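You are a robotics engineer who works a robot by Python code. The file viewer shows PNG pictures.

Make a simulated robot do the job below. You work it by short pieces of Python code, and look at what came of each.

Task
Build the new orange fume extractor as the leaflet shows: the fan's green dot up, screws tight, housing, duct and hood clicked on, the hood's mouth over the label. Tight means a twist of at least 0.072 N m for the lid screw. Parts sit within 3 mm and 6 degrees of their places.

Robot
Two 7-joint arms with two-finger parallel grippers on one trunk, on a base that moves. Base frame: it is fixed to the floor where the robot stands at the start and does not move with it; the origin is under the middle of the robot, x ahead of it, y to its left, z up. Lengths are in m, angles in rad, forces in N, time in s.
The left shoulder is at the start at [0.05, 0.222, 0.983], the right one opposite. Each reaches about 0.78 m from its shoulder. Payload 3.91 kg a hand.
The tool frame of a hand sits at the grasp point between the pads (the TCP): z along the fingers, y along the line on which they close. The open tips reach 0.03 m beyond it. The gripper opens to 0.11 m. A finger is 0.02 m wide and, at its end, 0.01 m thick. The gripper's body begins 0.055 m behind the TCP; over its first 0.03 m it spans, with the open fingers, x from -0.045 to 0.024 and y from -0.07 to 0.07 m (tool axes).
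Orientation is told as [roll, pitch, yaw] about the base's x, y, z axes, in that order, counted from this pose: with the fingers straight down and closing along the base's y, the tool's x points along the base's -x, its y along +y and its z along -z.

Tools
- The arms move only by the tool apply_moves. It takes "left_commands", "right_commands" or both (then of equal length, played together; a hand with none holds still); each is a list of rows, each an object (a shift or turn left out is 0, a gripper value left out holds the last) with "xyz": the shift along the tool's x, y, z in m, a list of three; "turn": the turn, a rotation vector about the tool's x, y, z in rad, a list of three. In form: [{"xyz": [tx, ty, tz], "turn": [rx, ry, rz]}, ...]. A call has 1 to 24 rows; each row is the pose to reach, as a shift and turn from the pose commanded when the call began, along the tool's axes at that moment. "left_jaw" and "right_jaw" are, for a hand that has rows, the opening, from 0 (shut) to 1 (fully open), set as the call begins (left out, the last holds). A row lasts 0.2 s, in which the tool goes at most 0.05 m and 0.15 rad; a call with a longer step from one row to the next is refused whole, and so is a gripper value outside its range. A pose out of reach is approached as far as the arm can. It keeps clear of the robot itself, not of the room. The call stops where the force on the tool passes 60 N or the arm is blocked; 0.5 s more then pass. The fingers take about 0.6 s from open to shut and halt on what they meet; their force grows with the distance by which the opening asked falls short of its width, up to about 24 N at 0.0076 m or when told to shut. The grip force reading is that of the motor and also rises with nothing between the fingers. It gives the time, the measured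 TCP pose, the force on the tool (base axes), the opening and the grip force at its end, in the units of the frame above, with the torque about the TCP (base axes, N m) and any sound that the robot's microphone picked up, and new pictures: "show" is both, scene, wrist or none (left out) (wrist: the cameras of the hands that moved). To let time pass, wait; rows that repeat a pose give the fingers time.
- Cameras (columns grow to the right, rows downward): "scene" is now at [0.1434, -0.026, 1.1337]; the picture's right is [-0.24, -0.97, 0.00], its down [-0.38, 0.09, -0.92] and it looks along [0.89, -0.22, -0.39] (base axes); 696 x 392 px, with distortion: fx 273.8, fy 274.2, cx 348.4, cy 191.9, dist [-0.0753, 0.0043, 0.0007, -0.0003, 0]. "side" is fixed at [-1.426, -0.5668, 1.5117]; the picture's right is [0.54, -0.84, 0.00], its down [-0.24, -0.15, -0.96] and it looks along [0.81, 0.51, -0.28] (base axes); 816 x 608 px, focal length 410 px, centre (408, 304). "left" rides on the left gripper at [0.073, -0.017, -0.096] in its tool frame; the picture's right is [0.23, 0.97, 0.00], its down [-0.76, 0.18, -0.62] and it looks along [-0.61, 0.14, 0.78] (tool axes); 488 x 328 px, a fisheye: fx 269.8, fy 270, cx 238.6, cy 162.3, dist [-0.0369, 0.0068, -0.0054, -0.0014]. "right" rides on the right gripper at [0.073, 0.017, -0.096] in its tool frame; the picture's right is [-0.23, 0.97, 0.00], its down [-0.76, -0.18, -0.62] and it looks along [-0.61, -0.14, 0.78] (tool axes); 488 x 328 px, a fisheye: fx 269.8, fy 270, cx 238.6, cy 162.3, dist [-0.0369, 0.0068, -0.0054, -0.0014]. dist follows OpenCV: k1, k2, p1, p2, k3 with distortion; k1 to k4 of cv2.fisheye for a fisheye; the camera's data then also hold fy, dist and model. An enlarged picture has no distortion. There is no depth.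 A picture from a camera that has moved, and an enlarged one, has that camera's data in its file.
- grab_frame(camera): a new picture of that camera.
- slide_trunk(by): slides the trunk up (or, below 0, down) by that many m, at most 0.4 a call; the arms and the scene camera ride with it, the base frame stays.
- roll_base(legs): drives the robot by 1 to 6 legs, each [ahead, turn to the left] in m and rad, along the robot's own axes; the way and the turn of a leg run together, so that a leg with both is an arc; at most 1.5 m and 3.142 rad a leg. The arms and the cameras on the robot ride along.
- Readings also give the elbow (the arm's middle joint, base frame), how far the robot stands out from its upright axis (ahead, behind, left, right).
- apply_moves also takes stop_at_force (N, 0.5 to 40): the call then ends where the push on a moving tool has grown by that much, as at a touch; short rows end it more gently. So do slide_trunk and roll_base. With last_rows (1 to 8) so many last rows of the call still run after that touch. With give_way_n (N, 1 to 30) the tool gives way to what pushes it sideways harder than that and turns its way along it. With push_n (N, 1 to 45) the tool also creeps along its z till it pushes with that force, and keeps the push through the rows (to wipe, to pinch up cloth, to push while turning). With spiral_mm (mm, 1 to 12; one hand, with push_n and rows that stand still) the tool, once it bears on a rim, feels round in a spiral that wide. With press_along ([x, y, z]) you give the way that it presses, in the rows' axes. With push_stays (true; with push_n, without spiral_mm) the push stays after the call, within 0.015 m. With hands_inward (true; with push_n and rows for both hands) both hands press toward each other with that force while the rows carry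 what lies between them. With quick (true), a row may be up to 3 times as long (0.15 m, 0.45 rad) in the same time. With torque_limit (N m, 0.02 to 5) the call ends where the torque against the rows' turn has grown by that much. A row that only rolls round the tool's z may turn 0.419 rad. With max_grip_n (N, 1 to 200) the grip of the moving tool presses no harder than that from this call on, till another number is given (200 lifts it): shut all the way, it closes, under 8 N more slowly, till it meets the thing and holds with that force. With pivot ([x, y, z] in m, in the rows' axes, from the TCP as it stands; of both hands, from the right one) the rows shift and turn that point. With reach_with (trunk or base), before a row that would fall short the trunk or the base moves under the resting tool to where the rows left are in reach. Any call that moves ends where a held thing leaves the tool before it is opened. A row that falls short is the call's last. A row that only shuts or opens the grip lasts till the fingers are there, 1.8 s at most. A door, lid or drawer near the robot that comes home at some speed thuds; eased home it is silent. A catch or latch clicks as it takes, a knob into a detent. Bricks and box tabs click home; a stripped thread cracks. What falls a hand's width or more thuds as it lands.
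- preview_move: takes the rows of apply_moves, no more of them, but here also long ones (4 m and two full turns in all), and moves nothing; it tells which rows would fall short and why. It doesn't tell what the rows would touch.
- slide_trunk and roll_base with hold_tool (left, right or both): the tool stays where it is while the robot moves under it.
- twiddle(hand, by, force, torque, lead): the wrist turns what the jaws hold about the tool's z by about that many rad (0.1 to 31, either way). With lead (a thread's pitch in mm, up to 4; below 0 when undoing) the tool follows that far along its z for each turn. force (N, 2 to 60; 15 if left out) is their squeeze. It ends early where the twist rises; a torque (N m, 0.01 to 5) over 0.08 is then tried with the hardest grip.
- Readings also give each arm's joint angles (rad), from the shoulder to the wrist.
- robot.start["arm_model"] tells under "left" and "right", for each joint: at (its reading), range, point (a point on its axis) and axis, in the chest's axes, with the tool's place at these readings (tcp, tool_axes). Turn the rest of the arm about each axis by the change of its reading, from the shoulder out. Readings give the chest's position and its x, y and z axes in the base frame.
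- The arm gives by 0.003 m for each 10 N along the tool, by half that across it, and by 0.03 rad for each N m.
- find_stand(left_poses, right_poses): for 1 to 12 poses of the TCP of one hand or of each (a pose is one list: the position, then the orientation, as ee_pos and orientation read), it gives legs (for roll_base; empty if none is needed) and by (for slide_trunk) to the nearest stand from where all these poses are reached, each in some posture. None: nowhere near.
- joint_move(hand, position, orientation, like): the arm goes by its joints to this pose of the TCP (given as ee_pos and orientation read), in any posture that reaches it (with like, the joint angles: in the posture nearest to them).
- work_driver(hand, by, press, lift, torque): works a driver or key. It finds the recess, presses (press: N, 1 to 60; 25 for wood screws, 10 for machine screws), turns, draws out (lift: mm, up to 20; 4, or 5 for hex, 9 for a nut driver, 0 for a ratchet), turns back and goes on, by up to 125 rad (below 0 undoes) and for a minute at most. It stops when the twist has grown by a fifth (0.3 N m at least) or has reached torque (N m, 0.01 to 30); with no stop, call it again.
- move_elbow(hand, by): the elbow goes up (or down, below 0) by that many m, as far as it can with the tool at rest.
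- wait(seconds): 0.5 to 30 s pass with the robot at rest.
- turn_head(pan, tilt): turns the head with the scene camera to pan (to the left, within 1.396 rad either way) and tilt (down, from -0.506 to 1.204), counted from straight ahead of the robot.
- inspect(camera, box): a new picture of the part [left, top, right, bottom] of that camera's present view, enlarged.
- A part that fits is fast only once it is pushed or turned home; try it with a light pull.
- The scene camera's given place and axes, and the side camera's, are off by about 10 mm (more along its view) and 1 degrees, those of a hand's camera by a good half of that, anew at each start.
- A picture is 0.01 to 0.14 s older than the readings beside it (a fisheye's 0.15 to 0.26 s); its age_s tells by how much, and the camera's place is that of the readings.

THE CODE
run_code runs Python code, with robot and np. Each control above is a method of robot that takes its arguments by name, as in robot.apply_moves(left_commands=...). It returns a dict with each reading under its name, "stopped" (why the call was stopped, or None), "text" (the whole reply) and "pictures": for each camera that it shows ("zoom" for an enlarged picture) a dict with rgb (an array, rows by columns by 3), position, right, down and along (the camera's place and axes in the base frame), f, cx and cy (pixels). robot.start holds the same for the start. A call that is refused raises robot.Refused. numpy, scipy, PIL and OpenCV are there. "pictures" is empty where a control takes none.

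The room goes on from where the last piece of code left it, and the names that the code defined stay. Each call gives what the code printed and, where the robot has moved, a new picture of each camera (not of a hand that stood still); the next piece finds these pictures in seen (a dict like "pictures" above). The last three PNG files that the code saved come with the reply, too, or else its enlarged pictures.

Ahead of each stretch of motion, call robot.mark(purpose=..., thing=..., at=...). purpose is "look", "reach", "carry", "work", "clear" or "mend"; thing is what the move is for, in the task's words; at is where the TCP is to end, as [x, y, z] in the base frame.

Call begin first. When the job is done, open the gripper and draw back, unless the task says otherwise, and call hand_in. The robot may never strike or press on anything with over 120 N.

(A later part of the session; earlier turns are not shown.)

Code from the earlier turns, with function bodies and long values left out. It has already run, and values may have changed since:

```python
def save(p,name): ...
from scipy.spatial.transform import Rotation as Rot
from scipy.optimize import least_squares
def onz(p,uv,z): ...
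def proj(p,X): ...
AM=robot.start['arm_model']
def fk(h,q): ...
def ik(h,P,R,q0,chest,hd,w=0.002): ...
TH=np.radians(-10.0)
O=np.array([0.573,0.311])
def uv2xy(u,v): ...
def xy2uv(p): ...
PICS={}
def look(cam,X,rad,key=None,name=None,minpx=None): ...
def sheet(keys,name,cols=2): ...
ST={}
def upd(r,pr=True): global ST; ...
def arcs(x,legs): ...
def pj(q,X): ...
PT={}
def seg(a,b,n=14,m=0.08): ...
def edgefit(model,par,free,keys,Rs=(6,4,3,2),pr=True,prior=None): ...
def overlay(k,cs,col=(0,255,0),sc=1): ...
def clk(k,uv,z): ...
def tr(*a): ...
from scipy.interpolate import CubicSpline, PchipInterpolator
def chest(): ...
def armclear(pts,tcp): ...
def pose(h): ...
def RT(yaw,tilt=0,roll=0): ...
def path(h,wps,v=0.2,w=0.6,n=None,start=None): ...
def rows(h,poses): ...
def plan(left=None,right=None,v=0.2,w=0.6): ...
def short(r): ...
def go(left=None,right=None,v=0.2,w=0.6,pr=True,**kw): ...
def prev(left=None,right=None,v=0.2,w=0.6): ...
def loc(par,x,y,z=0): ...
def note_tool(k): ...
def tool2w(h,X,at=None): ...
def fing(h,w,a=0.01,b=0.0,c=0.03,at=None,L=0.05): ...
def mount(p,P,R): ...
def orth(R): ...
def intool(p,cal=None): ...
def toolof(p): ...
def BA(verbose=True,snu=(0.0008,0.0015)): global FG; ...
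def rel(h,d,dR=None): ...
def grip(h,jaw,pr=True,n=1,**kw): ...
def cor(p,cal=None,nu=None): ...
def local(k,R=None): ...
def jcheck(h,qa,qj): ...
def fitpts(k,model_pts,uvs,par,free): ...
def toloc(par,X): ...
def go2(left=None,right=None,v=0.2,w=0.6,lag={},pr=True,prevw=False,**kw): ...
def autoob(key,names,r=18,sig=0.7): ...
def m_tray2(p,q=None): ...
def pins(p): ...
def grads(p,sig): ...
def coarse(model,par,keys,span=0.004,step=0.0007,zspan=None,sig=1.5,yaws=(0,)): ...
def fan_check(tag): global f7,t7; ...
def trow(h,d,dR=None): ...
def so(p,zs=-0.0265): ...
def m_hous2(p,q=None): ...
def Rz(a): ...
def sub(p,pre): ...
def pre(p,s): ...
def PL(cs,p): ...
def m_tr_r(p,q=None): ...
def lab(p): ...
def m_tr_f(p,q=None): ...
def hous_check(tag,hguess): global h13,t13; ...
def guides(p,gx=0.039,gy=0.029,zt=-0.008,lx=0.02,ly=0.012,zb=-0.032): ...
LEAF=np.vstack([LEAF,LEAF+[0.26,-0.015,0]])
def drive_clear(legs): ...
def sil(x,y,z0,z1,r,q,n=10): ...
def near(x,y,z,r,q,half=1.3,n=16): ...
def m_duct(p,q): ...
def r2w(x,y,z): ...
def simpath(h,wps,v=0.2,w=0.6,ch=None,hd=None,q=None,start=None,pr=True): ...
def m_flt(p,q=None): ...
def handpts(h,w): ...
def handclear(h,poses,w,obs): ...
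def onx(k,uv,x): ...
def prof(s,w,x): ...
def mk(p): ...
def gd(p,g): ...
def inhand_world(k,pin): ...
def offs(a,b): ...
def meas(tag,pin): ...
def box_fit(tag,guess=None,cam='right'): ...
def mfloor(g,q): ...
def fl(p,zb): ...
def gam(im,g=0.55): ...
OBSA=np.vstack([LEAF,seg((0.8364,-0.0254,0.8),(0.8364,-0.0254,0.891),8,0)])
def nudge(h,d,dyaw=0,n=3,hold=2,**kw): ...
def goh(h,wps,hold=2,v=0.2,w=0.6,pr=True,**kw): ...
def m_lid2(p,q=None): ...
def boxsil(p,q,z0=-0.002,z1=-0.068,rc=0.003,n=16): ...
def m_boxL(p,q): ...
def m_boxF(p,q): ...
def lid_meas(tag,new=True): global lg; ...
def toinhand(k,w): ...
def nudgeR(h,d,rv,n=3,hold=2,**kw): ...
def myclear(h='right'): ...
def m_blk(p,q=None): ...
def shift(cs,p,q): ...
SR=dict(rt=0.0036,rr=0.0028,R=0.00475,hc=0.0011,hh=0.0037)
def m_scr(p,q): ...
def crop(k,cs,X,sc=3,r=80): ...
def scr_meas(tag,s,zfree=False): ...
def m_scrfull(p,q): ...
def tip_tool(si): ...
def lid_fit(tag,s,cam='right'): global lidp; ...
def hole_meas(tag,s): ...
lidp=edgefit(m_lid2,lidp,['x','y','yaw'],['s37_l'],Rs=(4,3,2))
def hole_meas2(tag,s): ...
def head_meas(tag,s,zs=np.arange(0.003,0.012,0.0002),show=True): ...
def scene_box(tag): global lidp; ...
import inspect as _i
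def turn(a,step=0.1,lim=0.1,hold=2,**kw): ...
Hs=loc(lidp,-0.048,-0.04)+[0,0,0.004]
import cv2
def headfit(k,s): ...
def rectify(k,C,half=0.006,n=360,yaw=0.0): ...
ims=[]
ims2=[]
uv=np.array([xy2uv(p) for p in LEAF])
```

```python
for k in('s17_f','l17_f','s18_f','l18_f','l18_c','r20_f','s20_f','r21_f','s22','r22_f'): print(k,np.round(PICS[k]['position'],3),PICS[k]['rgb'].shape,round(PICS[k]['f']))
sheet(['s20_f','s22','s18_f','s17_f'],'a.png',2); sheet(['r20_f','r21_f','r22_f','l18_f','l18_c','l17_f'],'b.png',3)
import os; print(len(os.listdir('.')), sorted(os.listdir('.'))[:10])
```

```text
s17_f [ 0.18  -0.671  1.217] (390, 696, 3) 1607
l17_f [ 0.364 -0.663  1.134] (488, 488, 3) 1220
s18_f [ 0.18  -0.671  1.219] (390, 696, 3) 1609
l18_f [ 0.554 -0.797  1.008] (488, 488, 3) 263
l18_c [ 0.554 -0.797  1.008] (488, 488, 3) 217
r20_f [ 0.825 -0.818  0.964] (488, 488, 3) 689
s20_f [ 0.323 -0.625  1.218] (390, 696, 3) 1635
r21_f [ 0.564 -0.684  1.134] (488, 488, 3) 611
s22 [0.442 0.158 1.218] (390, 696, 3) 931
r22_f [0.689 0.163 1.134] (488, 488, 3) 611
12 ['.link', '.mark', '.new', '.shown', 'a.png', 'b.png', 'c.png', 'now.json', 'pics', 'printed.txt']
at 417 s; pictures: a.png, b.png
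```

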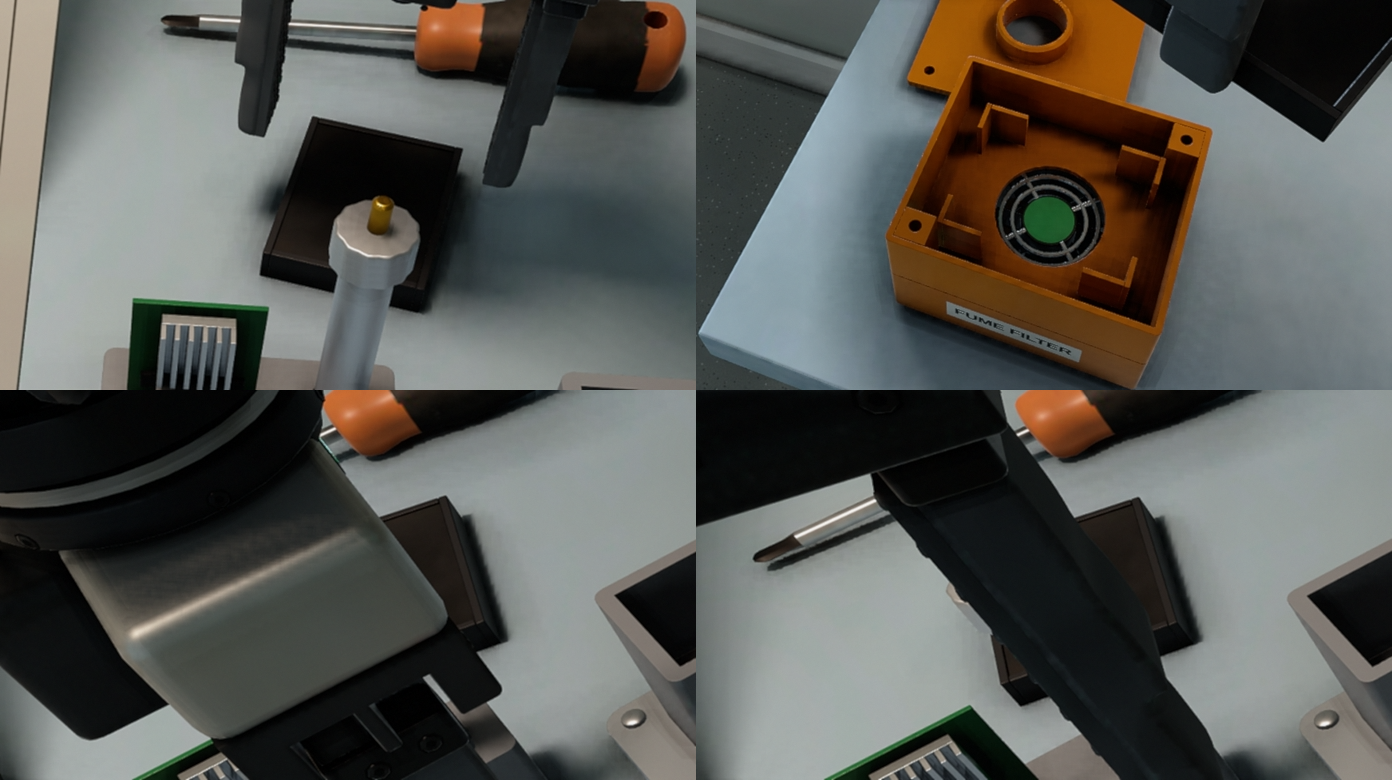

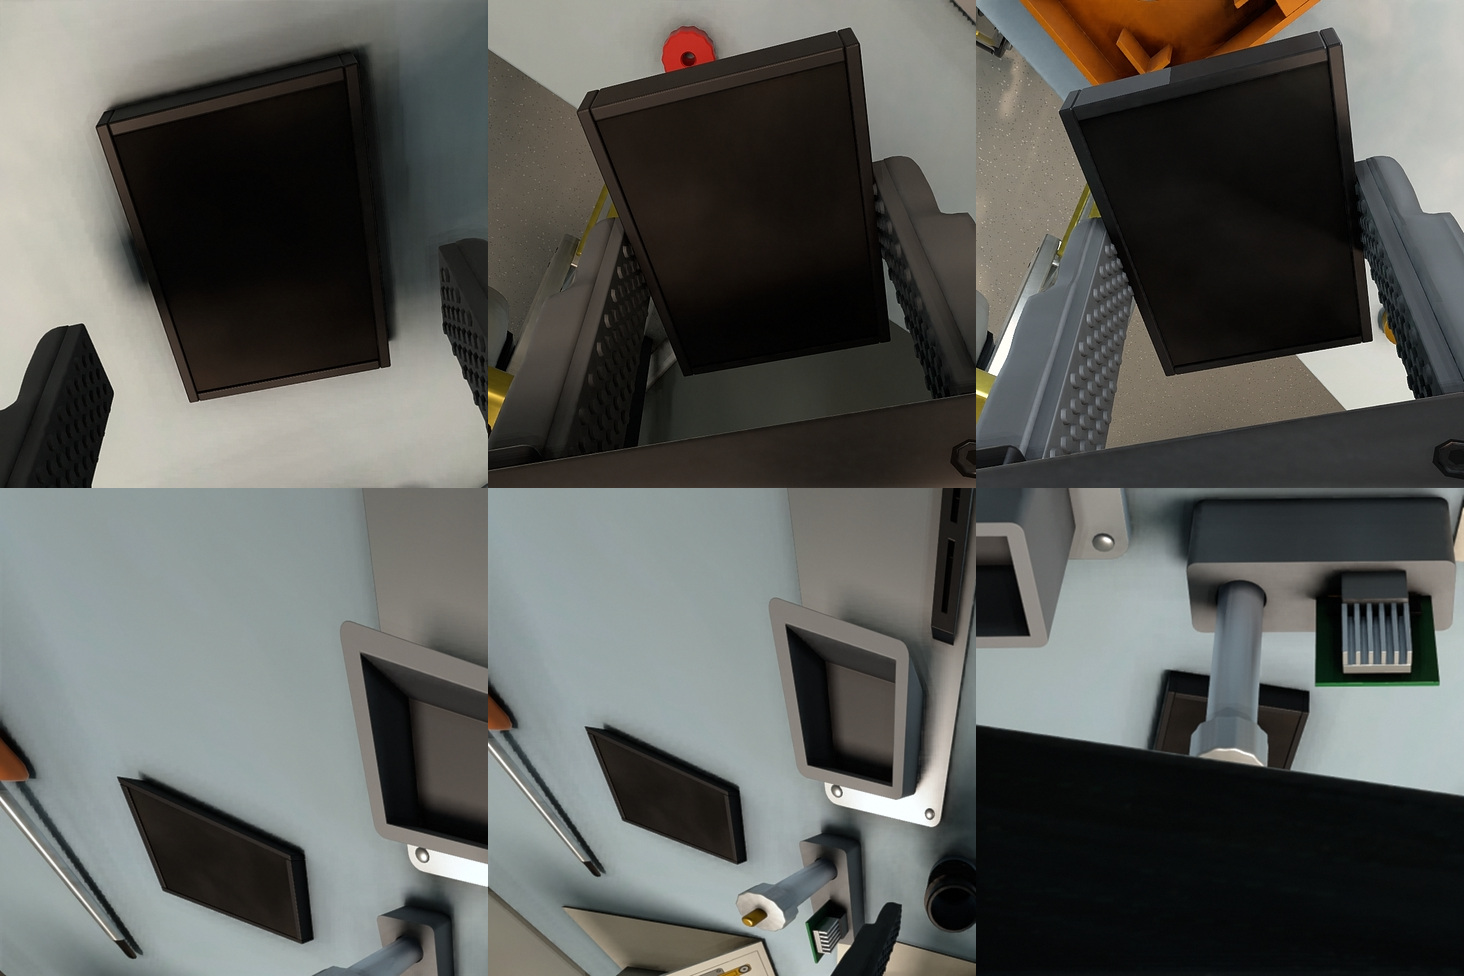

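```python
print('tip',tr(('s20_f',(162,22)),('s17_f',(58,167)),('l18_f',(139,468))))
print('neck',tr(('s20_f',(415,30)),('s17_f',(333,43)),('zS',(340,213))))
print('butt',tr(('s20_f',(686,42)),('s17_all',(458,151)),('zS',(516,240))))
print('pin top',tr(('s20_f',(382,200)),('l18_c',(750-488,921-488)),('zS',(258,138))))
print('post top',tr(('s17_all',(592,158)),('zS',(654,268))))
for nm,uv in(('boxFL',(457,231)),('boxBL',(500,214)),('boxBR',(526,240)),('boxFR',(482,259))): print(nm,clk('s17_all',uv,0.85))
print('wall corner',clk('s17',(266,52),0.798),'table FR',clk('s17',(415,144),0.798), xy2uv(clk('s17',(266,52),0.798)),xy2uv(clk('s17',(415,144),0.798)))
print(OBSA[-8:])
for h in('left','right'):
    print(h,np.round(AM[h]['range'],2).tolist()); p,r,pts=fk(h,ST[h+'_joint angles']); print(np.round((pts-p)@r,3))
```

```text
tip (array([ 0.881 , -0.7152,  0.8056]), [0.0003422318299918227, 0.002367387355205077, 0.0025792805761815523])
neck (array([ 0.8655, -0.8153,  0.808 ]), [0.0010090415921661451, 0.0014954994771784135, 0.0005541818806664737])
butt (array([ 0.8336, -0.9147,  0.8177]), [0.0025661031709232436, 0.0034673375276222033, 0.0009678706260209152])
pin top (array([ 0.6512, -0.7411,  0.9164]), [0.0010923438544355928, 0.0011351902898798724, 0.0007208638441658946])
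post top (array([ 0.5849, -0.9449,  0.8915]), [0.00025430911149924563, 0.00025430911149940355])
boxFL [[ 0.658  -0.8104  0.85  ]]
boxBL [[ 0.6432 -0.853   0.85  ]]
boxBR [[ 0.5894 -0.8437  0.85  ]]
boxFR [[ 0.6036 -0.8009  0.85  ]]
wall corner [[ 0.9288 -1.238   0.798 ]] table FR [[ 0.3291 -1.1274  0.798 ]] [[ 0.6193 -1.4637]] [[ 0.0096 -1.4589]]
[[ 0.8364 -0.0254  0.8   ]
 [ 0.8364 -0.0254  0.813 ]
 [ 0.8364 -0.0254  0.826 ]
 [ 0.8364 -0.0254  0.839 ]
 [ 0.8364 -0.0254  0.852 ]
 [ 0.8364 -0.0254  0.865 ]
 [ 0.8364 -0.0254  0.878 ]
 [ 0.8364 -0.0254  0.891 ]]
left [[-1.15, 2.97], [-0.4, 2.57], [-2.57, 2.57], [0.03, 2.51], [-2.86, 2.86], [-2.01, 2.01], [-3.0, 3.0]]
[[ 0.088  0.225 -0.127]
 [ 0.024  0.217 -0.127]
 [-0.062  0.195 -0.135]
 [-0.258  0.126 -0.158]
 [-0.181  0.073 -0.172]
 [ 0.    -0.    -0.19 ]
 [ 0.    -0.    -0.135]]
right [[-1.15, 2.97], [-0.4, 2.57], [-2.57, 2.57], [0.03, 2.51], [-2.86, 2.86], [-2.01, 2.01], [-3.0, 3.0]]
[[-0.292 -0.068 -0.231]
 [-0.339 -0.024 -0.231]
 [-0.297  0.054 -0.216]
 [-0.181  0.224 -0.18 ]
 [-0.112  0.16  -0.181]
 [-0.    -0.    -0.19 ]
 [-0.    -0.    -0.135]]
at 417 s; pictures: none, as the robot has not moved
```

```python
DRV=dict(tip=np.array([0.881,-0.7152,0.805]),neck=np.array([0.864,-0.8153,0.810]),butt=np.array([0.843,-0.917,0.813]))
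dvec=DRV['tip']-DRV['butt']; print(np.linalg.norm(dvec)); dvec/=np.linalg.norm(dvec); print(dvec)
Gd=DRV['butt']+0.045*dvec
def Rgrasp(dv,a):
    up=np.array([0,0,1.])-dv*dv[2]; up/=np.linalg.norm(up)
    z=-np.cos(a)*up+np.sin(a)*dv; x=-np.cos(a)*dv-np.sin(a)*up; return np.c_[x,np.cross(z,x),z]
def Ruse(az,a):
    f=np.array([np.cos(az),np.sin(az),0]); z=np.cos(a)*f-np.sin(a)*np.array([0,0,1.]); x=np.cos(a)*np.array([0,0,1.])+np.sin(a)*f; return np.c_[x,np.cross(z,x),z]
def stand(u,v,rel,z=1.13): return np.r_[uv2xy(np.array([u,v])).ravel()[:2],z],TH+rel
qr=np.array(ST['right_joint angles'])
for a in(0,0.45):
  Rg=Rgrasp(dvec,a); Pg=Gd-0.02*Rg[:,2]
  for u,v,rel in((-0.22,-0.85,0.4),(-0.22,-0.95,0.4),(-0.2,-0.9,0.2),(-0.24,-0.9,0.6)):
    for z in(1.13,1.05):
        ch_=np.r_[O+u*np.array([np.cos(TH),np.sin(TH)])+v*np.array([-np.sin(TH),np.cos(TH)]),z]
        q,e,pts=ik('right',Pg,Rg,np.array([1.7,1.0,-2.0,1.2,-1.5,1.2,1.5]),ch_,TH+rel)
        print(a,u,v,rel,z,round(e,4),q.round(2),'el',xy2uv(pts[3]).round(2),pts[3][2].round(2),round(armclear(pts,Pg),3))
```

```text
0.20550240874500728
[ 0.1849  0.982  -0.0389]
0 -0.22 -0.85 0.4 1.13 0.0001 [ 1.42  0.71 -1.88  0.39 -1.28  1.32  1.66] el [ 0.2  -1.11] 1.09 0.172
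0 -0.22 -0.85 0.4 1.05 0.0001 [ 1.63  0.8  -1.93  0.58 -1.32  1.44  1.74] el [ 0.19 -1.13] 1.06 0.194
0 -0.22 -0.95 0.4 1.13 0.0001 [ 1.45  0.58 -1.9   0.49 -1.3   1.31  1.88] el [ 0.21 -1.17] 1.09 0.205
0 -0.22 -0.95 0.4 1.05 0.0 [ 1.63  0.65 -1.93  0.64 -1.32  1.43  1.94] el [ 0.21 -1.19] 1.06 0.205
0 -0.2 -0.9 0.2 1.13 0.0071 [ 1.4   0.27 -1.84  0.14 -1.32  1.34  1.66] el [ 0.19 -1.11] 1.08 0.173
0 -0.2 -0.9 0.2 1.05 0.0006 [ 1.55  0.3  -1.86  0.22 -1.33  1.49  1.69] el [ 0.19 -1.12] 1.04 0.183
0 -0.24 -0.9 0.6 1.13 0.0 [ 1.48  0.99 -1.96  0.67 -1.27  1.26  1.82] el [ 0.21 -1.15] 1.11 0.205
0 -0.24 -0.9 0.6 1.05 0.0 [ 1.7   1.06 -1.99  0.78 -1.35  1.42  1.88] el [ 0.2  -1.17] 1.06 0.205
0.45 -0.22 -0.85 0.4 1.13 0.0119 [ 1.3   0.74 -1.57  0.14 -1.01  1.4   1.3 ] el [ 0.19 -1.12] 1.07 0.185
0.45 -0.22 -0.85 0.4 1.05 0.0035 [ 1.48  0.76 -1.63  0.15 -1.06  1.56  1.36] el [ 0.2  -1.12] 1.03 0.182
0.45 -0.22 -0.95 0.4 1.13 0.0002 [ 1.34  0.68 -1.64  0.35 -1.    1.31  1.54] el [ 0.2 -1.2] 1.07 0.25
0.45 -0.22 -0.95 0.4 1.05 0.0001 [ 1.53  0.8  -1.73  0.59 -1.02  1.38  1.7 ] el [ 0.19 -1.23] 1.04 0.25
0.45 -0.2 -0.9 0.2 1.13 0.0141 [ 1.35  0.42 -1.6   0.14 -1.06  1.35  1.42] el [ 0.18 -1.15] 1.07 0.223
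0.45 -0.2 -0.9 0.2 1.05 0.0057 [ 1.49  0.43 -1.63  0.15 -1.08  1.5   1.47] el [ 0.19 -1.16] 1.03 0.223
0.45 -0.24 -0.9 0.6 1.13 0.0002 [ 1.26  0.99 -1.62  0.32 -0.9   1.37  1.39] el [ 0.2  -1.15] 1.07 0.216
0.45 -0.24 -0.9 0.6 1.05 0.0001 [ 1.53  1.14 -1.77  0.58 -0.96  1.42  1.55] el [ 0.19 -1.19] 1.04 0.237
at 417 s; pictures: none, as the robot has not moved
```

```python
def st3(u,v,z): return np.r_[uv2xy(u,v),z]
SH={s:loc(lidp,s*0.048,s*0.04)*[1,1,0]+[0,0,0.874] for s in(1,-1)}
def usepose(s,az,a,L=0.16):
    R=Ruse(az,a); return SH[s]+[0,0,L]-0.02*R[:,2],R
def trunkclear(pts,P,ch_):
    X=np.vstack([seg(pts[3],pts[5],8,0),seg(pts[5],P,5,0)]); return np.linalg.norm((X-ch_)[:,:2],axis=1).min()
def scan(u,v,rel,z,a,azs,pr=True):
    ch_=st3(u,v,z); res={}
    for s in(1,-1):
        q=np.array([1.2,0.6,-1.2,1.5,-0.3,0.3,0.0]); row=[]
        for az in azs:
            P,R=usepose(s,np.radians(az),a); q,e,pts=ik('right',P,R,q,ch_,TH+rel)
            rg=np.array(AM['right']['range']); m=np.minimum(q-rg[:,0],rg[:,1]-q).min()
            row.append((az,e,m,armclear(pts,P),trunkclear(pts,P,ch_),q[3],q[5],pts[3][2]))
        res[s]=np.array(row)
    if pr:
        print('stand',u,v,rel,z,'a',a)
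        for s in res: print('  ',s,' '.join(f"{int(r[0])}:{'ok' if r[1]<0.001 and r[2]>0.1 and r[3]>0.1 and r[4]>0.2 else '--'}(q4 {r[5]:.1f},q6 {r[6]:.1f},lf {r[3]:.2f})" for r in res[s]))
    return res
for st in((-0.25,-0.52,-0.3),(-0.25,-0.45,0.0),(-0.3,-0.35,0.0),(-0.35,-0.25,0.2),(-0.4,-0.2,0.4),(-0.25,-0.5,0.3)):
    for a in(0,0.45): scan(*st,1.13,a,(110,85,60,35,10,-15))
```

```text
stand -0.25 -0.52 -0.3 1.13 a 0
   1 110:--(q4 1.0,q6 0.8,lf 0.11) 85:--(q4 1.1,q6 0.4,lf 0.14) 60:--(q4 1.3,q6 -0.2,lf 0.19) 35:--(q4 1.5,q6 -0.7,lf 0.20) 10:--(q4 1.6,q6 -0.9,lf 0.22) -15:--(q4 1.6,q6 -1.0,lf 0.25)
   -1 110:--(q4 1.3,q6 0.4,lf 0.18) 85:--(q4 1.4,q6 0.1,lf 0.20) 60:--(q4 1.5,q6 -0.3,lf 0.21) 35:--(q4 1.6,q6 -0.5,lf 0.25) 10:--(q4 1.6,q6 -0.6,lf 0.34) -15:--(q4 1.5,q6 -0.7,lf 0.40)
stand -0.25 -0.52 -0.3 1.13 a 0.45
   1 110:--(q4 1.1,q6 0.7,lf 0.15) 85:--(q4 1.2,q6 0.5,lf 0.18) 60:--(q4 1.4,q6 0.5,lf 0.22) 35:--(q4 1.5,q6 0.8,lf 0.22) 10:--(q4 1.6,q6 1.1,lf 0.22) -15:--(q4 1.7,q6 1.3,lf 0.22)
   -1 110:--(q4 1.3,q6 0.5,lf 0.20) 85:--(q4 1.4,q6 0.3,lf 0.21) 60:--(q4 1.6,q6 0.5,lf 0.21) 35:--(q4 1.7,q6 0.7,lf 0.20) 10:--(q4 1.7,q6 0.9,lf 0.21) -15:--(q4 1.7,q6 1.1,lf 0.21)
stand -0.25 -0.45 0.0 1.13 a 0
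   1 110:--(q4 0.9,q6 1.1,lf 0.09) 85:ok(q4 1.5,q6 0.3,lf 0.12) 60:ok(q4 1.8,q6 -0.5,lf 0.15) 35:ok(q4 1.8,q6 -1.2,lf 0.15) 10:--(q4 1.6,q6 -1.5,lf 0.18) -15:--(q4 1.5,q6 -1.7,lf 0.19)
   -1 110:--(q4 0.9,q6 0.9,lf 0.17) 85:ok(q4 1.4,q6 0.0,lf 0.16) 60:ok(q4 1.6,q6 -0.7,lf 0.17) 35:--(q4 1.6,q6 -1.1,lf 0.19) 10:--(q4 1.6,q6 -1.2,lf 0.21) -15:--(q4 1.6,q6 -1.3,lf 0.23)
stand -0.25 -0.45 0.0 1.13 a 0.45
   1 110:ok(q4 1.0,q6 1.1,lf 0.13) 85:ok(q4 1.5,q6 0.3,lf 0.17) 60:ok(q4 1.7,q6 -0.3,lf 0.26) 35:--(q4 1.8,q6 -0.7,lf 0.32) 10:--(q4 1.6,q6 -1.6,lf 0.21) -15:--(q4 1.6,q6 -1.8,lf 0.22)
   -1 110:--(q4 0.9,q6 0.8,lf 0.20) 85:--(q4 1.4,q6 0.1,lf 0.25) 60:--(q4 1.5,q6 -0.6,lf 0.26) 35:--(q4 1.6,q6 -1.2,lf 0.21) 10:--(q4 1.7,q6 -1.4,lf 0.21) -15:--(q4 1.7,q6 -1.5,lf 0.22)
stand -0.3 -0.35 0.0 1.13 a 0
   1 110:ok(q4 0.9,q6 1.3,lf 0.11) 85:ok(q4 1.5,q6 0.6,lf 0.14) 60:ok(q4 1.9,q6 0.7,lf 0.20) 35:--(q4 2.0,q6 0.7,lf 0.28) 10:--(q4 1.9,q6 0.3,lf 0.29) -15:--(q4 1.5,q6 -1.7,lf 0.26)
   -1 110:ok(q4 1.1,q6 1.0,lf 0.18) 85:ok(q4 1.6,q6 0.2,lf 0.19) 60:ok(q4 1.9,q6 -0.6,lf 0.20) 35:ok(q4 1.9,q6 -1.3,lf 0.21) 10:--(q4 1.6,q6 -1.6,lf 0.25) -15:--(q4 1.6,q6 -1.7,lf 0.25)
stand -0.3 -0.35 0.0 1.13 a 0.45
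   1 110:ok(q4 1.0,q6 1.2,lf 0.15) 85:ok(q4 1.5,q6 0.6,lf 0.18) 60:ok(q4 1.9,q6 0.8,lf 0.20) 35:ok(q4 2.0,q6 1.2,lf 0.19) 10:--(q4 1.9,q6 1.7,lf 0.21) -15:--(q4 1.5,q6 2.0,lf 0.25)
   -1 110:ok(q4 1.2,q6 1.0,lf 0.21) 85:ok(q4 1.6,q6 0.2,lf 0.26) 60:ok(q4 1.8,q6 -0.4,lf 0.36) 35:--(q4 1.8,q6 -0.8,lf 0.42) 10:--(q4 1.7,q6 -1.7,lf 0.27) -15:--(q4 1.7,q6 -1.8,lf 0.28)
stand -0.35 -0.25 0.2 1.13 a 0
   1 110:ok(q4 1.1,q6 1.4,lf 0.12) 85:ok(q4 1.6,q6 0.7,lf 0.15) 60:ok(q4 2.0,q6 0.3,lf 0.21) 35:--(q4 2.2,q6 0.8,lf 0.28) 10:--(q4 2.2,q6 0.6,lf 0.32) -15:--(q4 2.0,q6 -1.0,lf 0.35)
   -1 110:ok(q4 1.4,q6 1.1,lf 0.19) 85:ok(q4 1.9,q6 0.3,lf 0.21) 60:ok(q4 2.2,q6 -0.5,lf 0.23) 35:ok(q4 2.2,q6 -1.2,lf 0.21) 10:ok(q4 2.1,q6 -1.8,lf 0.23) -15:--(q4 1.7,q6 -2.0,lf 0.30)
stand -0.35 -0.25 0.2 1.13 a 0.45
   1 110:ok(q4 1.2,q6 1.4,lf 0.16) 85:ok(q4 1.7,q6 0.8,lf 0.19) 60:ok(q4 2.0,q6 0.6,lf 0.24) 35:ok(q4 2.2,q6 1.1,lf 0.23) 10:--(q4 2.2,q6 1.7,lf 0.21) -15:--(q4 2.0,q6 2.0,lf 0.25)
   -1 110:ok(q4 1.5,q6 1.0,lf 0.22) 85:ok(q4 1.9,q6 0.5,lf 0.24) 60:ok(q4 2.2,q6 0.9,lf 0.22) 35:--(q4 2.2,q6 1.4,lf 0.21) 10:--(q4 2.1,q6 1.9,lf 0.25) -15:--(q4 1.8,q6 2.0,lf 0.36)
stand -0.4 -0.2 0.4 1.13 a 0
   1 110:ok(q4 1.1,q6 1.5,lf 0.14) 85:ok(q4 1.6,q6 0.9,lf 0.15) 60:ok(q4 2.0,q6 0.2,lf 0.22) 35:ok(q4 2.3,q6 -0.5,lf 0.28) 10:ok(q4 2.4,q6 -1.2,lf 0.26) -15:ok(q4 2.2,q6 -1.7,lf 0.25)
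   -1 110:ok(q4 1.5,q6 1.1,lf 0.21) 85:ok(q4 1.9,q6 0.5,lf 0.23) 60:ok(q4 2.3,q6 -0.3,lf 0.27) 35:ok(q4 2.4,q6 -1.0,lf 0.24) 10:ok(q4 2.3,q6 -1.7,lf 0.24) -15:--(q4 2.0,q6 -2.0,lf 0.30)
stand -0.4 -0.2 0.4 1.13 a 0.45
   1 110:ok(q4 1.2,q6 1.5,lf 0.17) 85:ok(q4 1.7,q6 0.9,lf 0.20) 60:ok(q4 2.0,q6 0.5,lf 0.26) 35:ok(q4 2.3,q6 0.8,lf 0.30) 10:--(q4 2.4,q6 1.5,lf 0.25) -15:--(q4 2.2,q6 2.0,lf 0.25)
   -1 110:ok(q4 1.6,q6 1.1,lf 0.24) 85:ok(q4 2.0,q6 0.6,lf 0.26) 60:ok(q4 2.3,q6 0.8,lf 0.26) 35:ok(q4 2.4,q6 1.4,lf 0.23) 10:--(q4 2.3,q6 1.9,lf 0.25) -15:--(q4 2.0,q6 2.0,lf 0.37)
stand -0.25 -0.5 0.3 1.13 a 0
   1 110:--(q4 1.2,q6 0.9,lf 0.06) 85:--(q4 1.6,q6 0.1,lf 0.09) 60:--(q4 1.9,q6 -0.7,lf 0.09) 35:ok(q4 1.8,q6 -1.3,lf 0.11) 10:--(q4 1.5,q6 -1.8,lf 0.16) -15:--(q4 1.4,q6 -2.0,lf 0.18)
   -1 110:ok(q4 1.0,q6 0.7,lf 0.13) 85:ok(q4 1.5,q6 0.6,lf 0.16) 60:--(q4 1.6,q6 0.5,lf 0.22) 35:--(q4 1.6,q6 0.2,lf 0.24) 10:--(q4 1.5,q6 -1.5,lf 0.17) -15:--(q4 1.4,q6 -1.7,lf 0.17)
stand -0.25 -0.5 0.3 1.13 a 0.45
   1 110:ok(q4 1.2,q6 0.9,lf 0.10) 85:ok(q4 1.6,q6 0.5,lf 0.11) 60:ok(q4 1.8,q6 1.0,lf 0.10) 35:--(q4 1.8,q6 1.5,lf 0.13) 10:--(q4 1.5,q6 1.8,lf 0.18) -15:--(q4 1.3,q6 1.9,lf 0.21)
   -1 110:ok(q4 1.0,q6 0.7,lf 0.16) 85:ok(q4 1.4,q6 0.7,lf 0.14) 60:ok(q4 1.5,q6 1.1,lf 0.15) 35:--(q4 1.5,q6 1.4,lf 0.20) 10:--(q4 1.5,q6 1.6,lf 0.21) -15:--(q4 1.4,q6 1.7,lf 0.22)
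at 417 s; pictures: none, as the robot has not moved
```

```python
ch,hd=chest(); P,R=pose('right'); print(ST['robot x, y, heading'],ch,hd)
Pc=r2w(0.35,-0.06,1.14)
wpsR=[(P+[0,0,0.04],RT(-2.09)),(P+[0.015,-0.02,0.13],RT(-2.35)),(Pc,RT(-2.8))]
qc=simpath('right',wpsR); print(qc.round(2), (fk('right',qc)[2][3]).round(3))
x0=np.array([ch[0],ch[1],hd]); xt=np.r_[uv2xy(-0.225,-0.89),TH+0.45]
def mk3(p): return [[p[0],p[1]],[p[2],0.0],[0.2,xt[2]-hd-p[1]]]
s=least_squares(lambda p:np.r_[(arcs(x0,mk3(p))-xt)[:2],0.01*(p[1]-1.15)],[-0.2,1.15,-0.65]); legs=np.round(mk3(s.x),3).tolist(); print(legs)
keep=ST['right_joint angles']; ST['right_joint angles']=list(qc); drive_clear(legs); ST['right_joint angles']=keep
p=robot.grab_frame(camera='side')['pictures']['side']; print('green table corner',xy2uv(onz(p,(680,490),0.8)),xy2uv(onz(p,(816,547),0.8)))
```

```text
[0.32, 0.1308, 0.233] [0.3198 0.1326 1.1318] 0.2354710789403539
[[ 0.     0.204 -0.336  1.095  0.201  0.961]
 [ 0.     0.205 -0.334  1.11   0.206  0.998]
 [ 0.     0.207 -0.339  1.129  0.206  1.084]
 [ 0.     0.209 -0.349  1.149  0.205  1.16 ]
 [ 0.     0.209 -0.357  1.166  0.206  1.237]
 [ 0.     0.208 -0.366  1.182  0.208  1.303]
 [ 0.     0.206 -0.375  1.195  0.21   1.355]
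 [ 0.     0.204 -0.382  1.205  0.213  1.393]
 [ 0.     0.203 -0.387  1.212  0.214  1.42 ]]
[ 1.83  0.4  -1.19  1.8  -1.2   1.97  1.42] [ 0.32  -0.322  0.08 ]
[[-0.193, 1.15], [-0.678, 0.0], [0.2, -1.11]]
[0.194  0.0003 1.3855] [-0.3193 -0.3718] 0.214
[ 0.0691 -0.6661  1.3855] [-0.3266 -1.0497] 0.214
[ 0.1972 -0.5259  0.2755] [-0.2248 -0.8894] 0.137
green table corner [[-0.7626 -1.1411]] [[-0.7647 -1.3793]]
at 417 s; pictures: none, as the robot has not moved
```

```python
def tiltto(R,az,ang): return Rot.from_rotvec(ang*np.array([np.sin(az),-np.cos(az),0])).as_matrix()@R
Rc_=tiltto(RT(-2.8),hd+1.0,0.25); print(Rc_[:,2])
wpsR=[(P+[0,0,0.04],RT(-2.09)),(P+[0.015,-0.02,0.13],tiltto(RT(-2.35),hd+1,0.08)),(Pc+[0.01,0.02,0],Rc_)]
qc=simpath('right',wpsR,pr=False); print(qc.round(2))
robot.mark(purpose='clear',thing='second lid screw',at=list(Pc))
r=go(right=wpsR,right_jaw=0.17); print(r['stands out'])
scene_box('s62'); drive_clear(legs)
```

```text
[ 0.0814  0.2336 -0.9689]
[ 1.77  0.46 -1.11  1.9  -1.33  1.8   1.41]
t 419.5 stopped: None
  > right joints allow a turn about the tool's z of: [2.443, -4.363]
  > stops so far: 2
  left [0.5112, 0.4612, 1.0032] [0.008, -0.001, 1.933] F [-0.6, -0.3, -0.4] T [-0.02, -0.01, 0.02] w 0.046 g 24.3 
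     q [2.192, 1.422, -1.927, 2.484, -1.306, 1.663, -0.386] el [0.3032, 0.6548, 1.1635]
  right [0.6862, 0.1756, 1.1383] [-0.198, 0.148, -2.815] F [0.2, 0.2, 0.2] T [0.0, 0.0, -0.01] w 0.0189 g 0.0 
     q [1.81, 0.487, -1.169, 1.894, -1.299, 1.754, 1.393] el [0.705, -0.1265, 1.2041]
  chest [0.3212, 0.1343, 1.1322]
[0.451, 0.293, 0.576, 0.411]
box by head camera [0.6435, 0.159, -1.7549]
[0.1954 0.002  1.3855] [-0.3182 -0.3698] 0.194
[ 0.0705 -0.6644  1.3855] [-0.3255 -1.0478] 0.194
[ 0.1986 -0.5242  0.2755] [-0.2237 -0.8875] 0.133
at 420 s; pictures: scene, right, side, b.png
```

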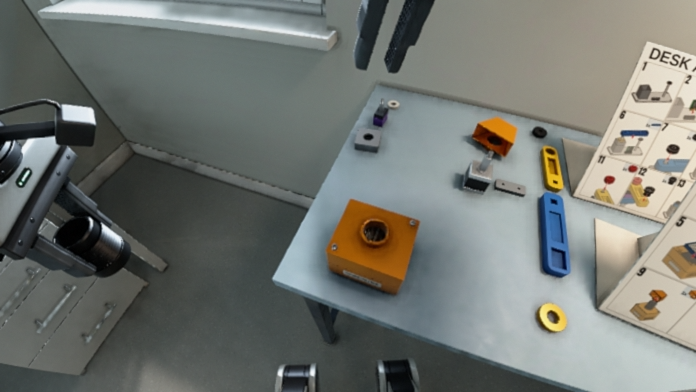

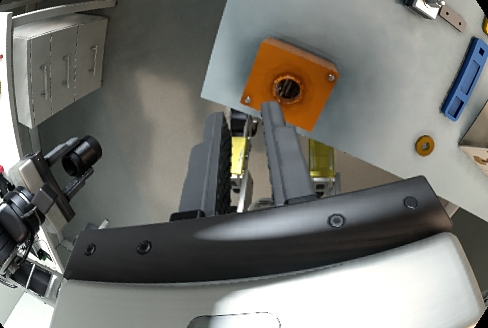

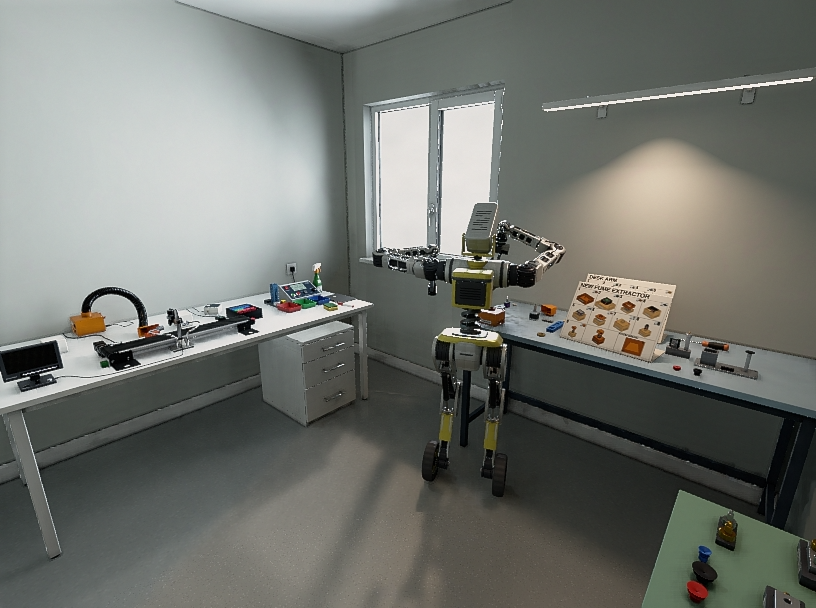

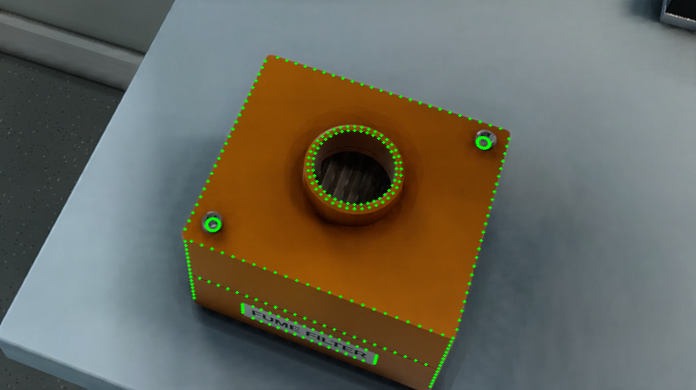

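```python
look('scene',[0.965,-0.08,0.83],0.07,'s62_hood'); look('right',[0.965,-0.08,0.83],0.07,'r62_hood')
robot.mark(purpose='reach',thing='screwdriver',at=list(Gd+[0,0,0.02]))
r=upd(robot.roll_base(legs=legs[:2]),False); short(r); ch,hd=chest(); print(xy2uv(ch),hd-TH,r['robot x, y, heading'])
x0=np.array([ch[0],ch[1],hd]); print(xy2uv(arcs(x0,[legs[2]])[:2]))
```

```text
Traceback (most recent call last):
  File "code134", line 1, in <module>
    look('scene',[0.965,-0.08,0.83],0.07,'s62_hood'); look('right',[0.965,-0.08,0.83],0.07,'r62_hood')
                                                      ~~~~^^^^^^^^^^^^^^^^^^^^^^^^^^^^^^^^^^^^^^^^^^^^
  File "code9", line 12, in look
    z=zoom(cam,[int(round(x)) for x in box]); z['cam']=cam
  File "code2", line 3, in zoom
    r=robot.inspect(camera=cam,box=list(box)); p=r['pictures']['zoom']
Refused: -12 is not a number from 0 to 328
at 420 s; pictures: 771_zoom.png
```

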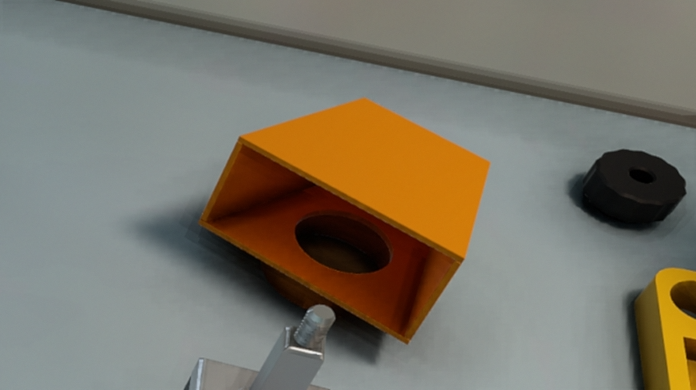

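```python
robot.mark(purpose='reach',thing='screwdriver',at=list(Gd+[0,0,0.02]))
r=upd(robot.roll_base(legs=legs[:2]),False); short(r); ch,hd=chest(); print(xy2uv(ch),hd-TH,r['robot x, y, heading'])
x0=np.array([ch[0],ch[1],hd]); print(xy2uv(arcs(x0,[legs[2]])[:2]))
```

```text
t 426.2 stopped: None
  > stops so far: 2
  left [-0.1549, -0.3577, 1.0034] [0.008, -0.002, 3.083] F [0.4, 0.0, -0.4] T [0.0, 0.0, -0.01] w 0.046 g 24.0 
     q [2.19, 1.422, -1.925, 2.484, -1.307, 1.663, -0.387] el [-0.4211, -0.4661, 1.162]
  right [0.1769, -0.3157, 1.1379] [-0.194, 0.147, -1.666] F [-0.2, 0.5, -0.5] T [-0.03, -0.01, -0.02] w 0.0189 g 0.0 
     q [1.81, 0.487, -1.171, 1.897, -1.3, 1.752, 1.391] el [0.4635, -0.4261, 1.206]
  chest [0.0659, -0.6657, 1.1316]
[-0.3298 -1.0499] 1.5581322166706304 [0.0666, -0.6645, 1.384]
[-0.2277 -0.8898]
at 426 s; pictures: scene, right, left, side
```

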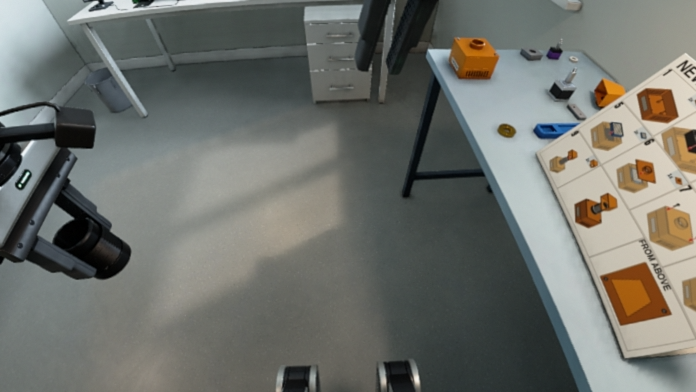

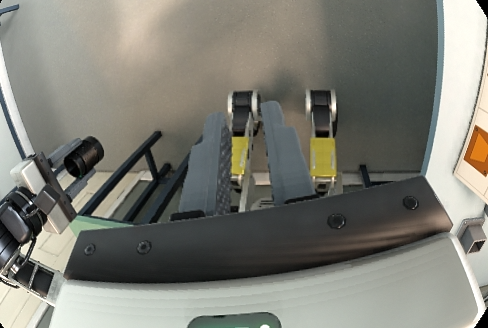

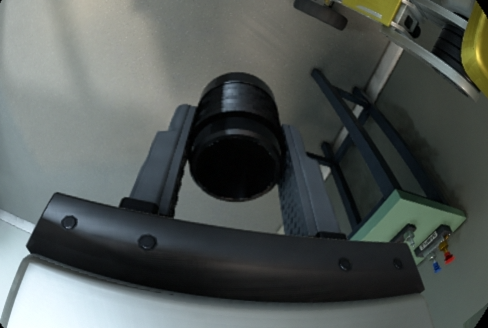

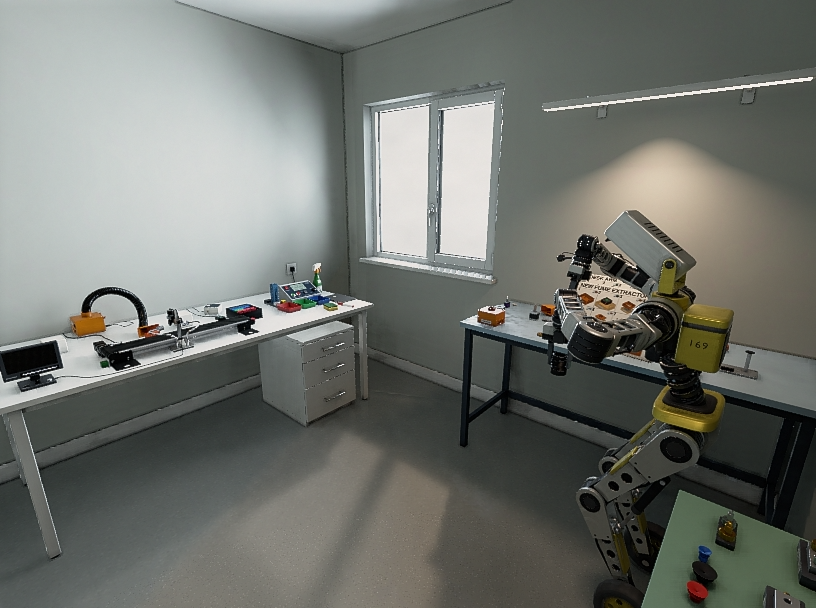

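```python
r=upd(robot.roll_base(legs=[[0.203,-1.11]]),False); short(r); ch,hd=chest(); print(xy2uv(ch),hd-TH,myclear())
p=r['pictures']['scene']; print(proj(p,[DRV['tip'],DRV['butt']]))
```

```text
t 429.7 stopped: None
  > stops so far: 2
  left [0.3775, -0.1937, 1.0028] [0.005, -0.002, 1.959] F [-0.2, -0.2, 0.4] T [0.0, -0.01, 0.01] w 0.046 g 24.3 
     q [2.19, 1.424, -1.925, 2.484, -1.307, 1.663, -0.387] el [0.1656, -0.0025, 1.1621]
  right [0.5596, -0.4739, 1.137] [-0.195, 0.149, -2.788] F [0.1, 0.8, 0.5] T [0.02, 0.02, 0.01] w 0.0189 g 0.1 
     q [1.81, 0.485, -1.171, 1.895, -1.3, 1.752, 1.391] el [0.5863, -0.7772, 1.2041]
  chest [0.1958, -0.525, 1.1327]
[-0.2263 -0.8888] 0.4340402317423815 0.14777887255153432
[[484.3703 131.8358]
 [574.1177 153.9016]]
at 430 s; pictures: scene, right, left, side
```

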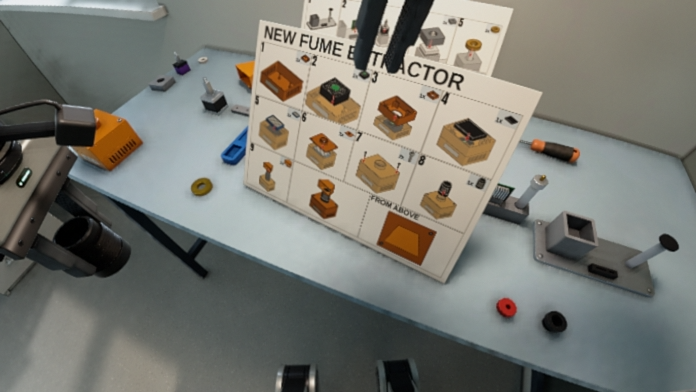

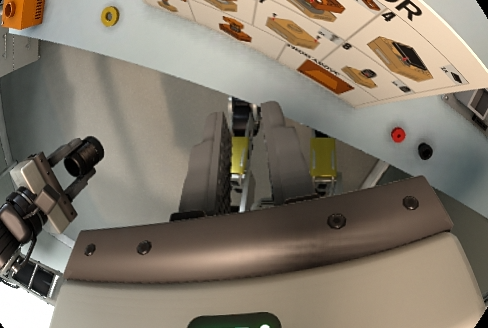

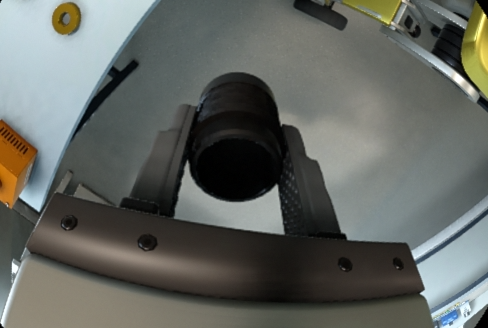

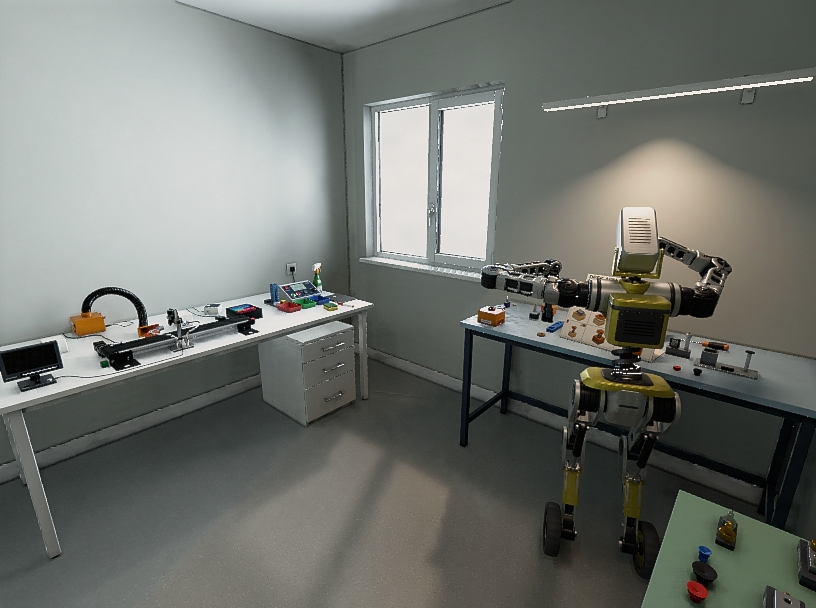

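```python
look('scene',Gd+0.01*dvec,0.075,'s63_drv','a.png'); look('side',Gd+0.05*dvec,0.13,'d63_drv','b.png')
p=robot.grab_frame(camera='scene')['pictures']['scene']; im=p['rgb'].copy()
for u in proj(p,LEAF): cv2.circle(im,(int(u[0]),int(u[1])),1,(0,255,0),-1)
save(cv2.resize(im,None,fx=2,fy=2),'c.png')
```

```text
at 430 s; pictures: a.png, b.png, c.png
```

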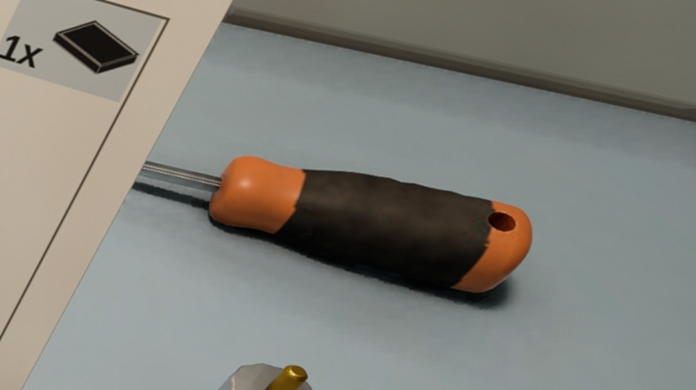

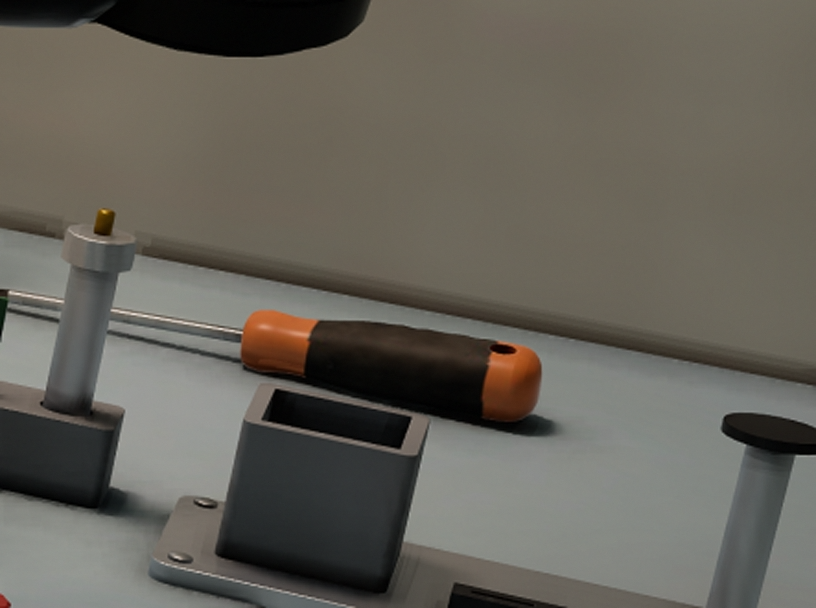

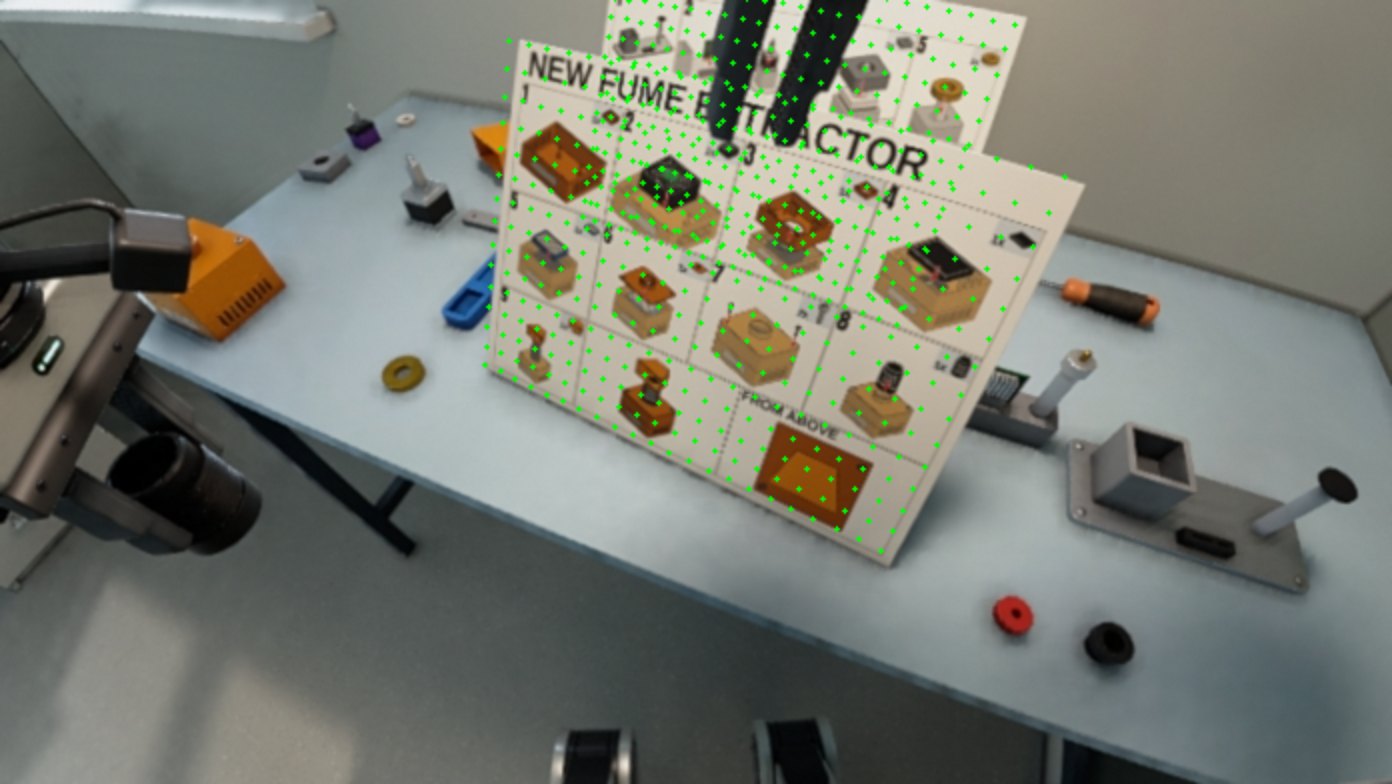

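```python
print('neck',tr(('s63_drv',(221,182)),('s20_f',(415,30)),('s17_f',(333,43)),('d63_drv',(243,334))))
print('hole',tr(('s63_drv',(502,221)),('s20_f',(655,19)),('d63_drv',(503,349)),('s17_all',(443,143))))
print('hole z.826',clk('s63_drv',(502,221),0.827),clk('s20_f',(655,19),0.827))
```

```text
neck (array([ 0.8599, -0.8143,  0.8118]), [0.0009876509995627137, 0.0005275725002201053, 0.0016541579462639197, 0.0008378841105905573])
hole (array([ 0.8378, -0.9015,  0.8295]), [0.000822366321532516, 0.0013063328265603314, 0.0014861474205518429, 0.0034543995115281887])
hole z.826 [[ 0.8403 -0.9029  0.827 ]] [[ 0.8408 -0.9018  0.827 ]]
at 430 s; pictures: none, as the robot has not moved
```

```python
SS=np.array([0.008,0.020,0.032,0.050,0.065,0.080,0.092])
def ddir(p): return np.array([np.cos(p['az'])*np.cos(p['el']),np.sin(p['az'])*np.cos(p['el']),np.sin(p['el'])])
def m_drv(p,q,shaft=True,handle=True,s0=0.006,s1=0.085):
    d=ddir(p); N=np.array([p['x'],p['y'],p['z']]); n=np.cross(d,N-q['position']); n/=np.linalg.norm(n); cs=[]
    if handle:
        s=np.linspace(SS[0],SS[-1],24); r=PchipInterpolator(SS,[p['r%d'%i] for i in range(len(SS))])(s)
        for g in(-1,1): cs.append(N-s[:,None]*d+g*r[:,None]*n)
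    if shaft:
        s=np.linspace(s0,s1,24)
        for g in(-1,1): cs.append(N+s[:,None]*d+g*p['rs']*n)
    return cs
dp=dict(x=0.8605,y=-0.8143,z=0.8115,az=np.arctan2(0.099,0.0225),el=-0.045,rs=0.0026,r0=0.013,r1=0.012,r2=0.0135,r3=0.016,r4=0.0165,r5=0.016,r6=0.015)
ks=['s63_drv','d63_drv','s20_f','s17_f']
dp=edgefit(m_drv,dp,['x','z','az','el'],ks,Rs=(8,6,4)); dp=edgefit(m_drv,dp,['x','z','az','el','rs']+['r%d'%i for i in range(7)],ks,Rs=(5,3,2))
sheet([overlay(k,lambda q:m_drv(dp,q)) for k in('s63_drv','s20_f','s17_f')],'a.png',2)
```

```text
{'x': 0.8609, 'y': -0.8143, 'z': 0.8096, 'az': 1.3383, 'el': -0.0615, 'rs': 0.0026, 'r0': 0.013, 'r1': 0.012, 'r2': 0.0135, 'r3': 0.016, 'r4': 0.0165, 'r5': 0.016, 'r6': 0.015} n 225 med 0.83
{'x': 0.8608, 'y': -0.8143, 'z': 0.8093, 'az': 1.3412, 'el': -0.0548, 'rs': 0.0025, 'r0': 0.0139, 'r1': 0.0127, 'r2': 0.0143, 'r3': 0.0167, 'r4': 0.0167, 'r5': 0.0168, 'r6': 0.0168} n 209 med 0.41
at 430 s; pictures: a.png
```

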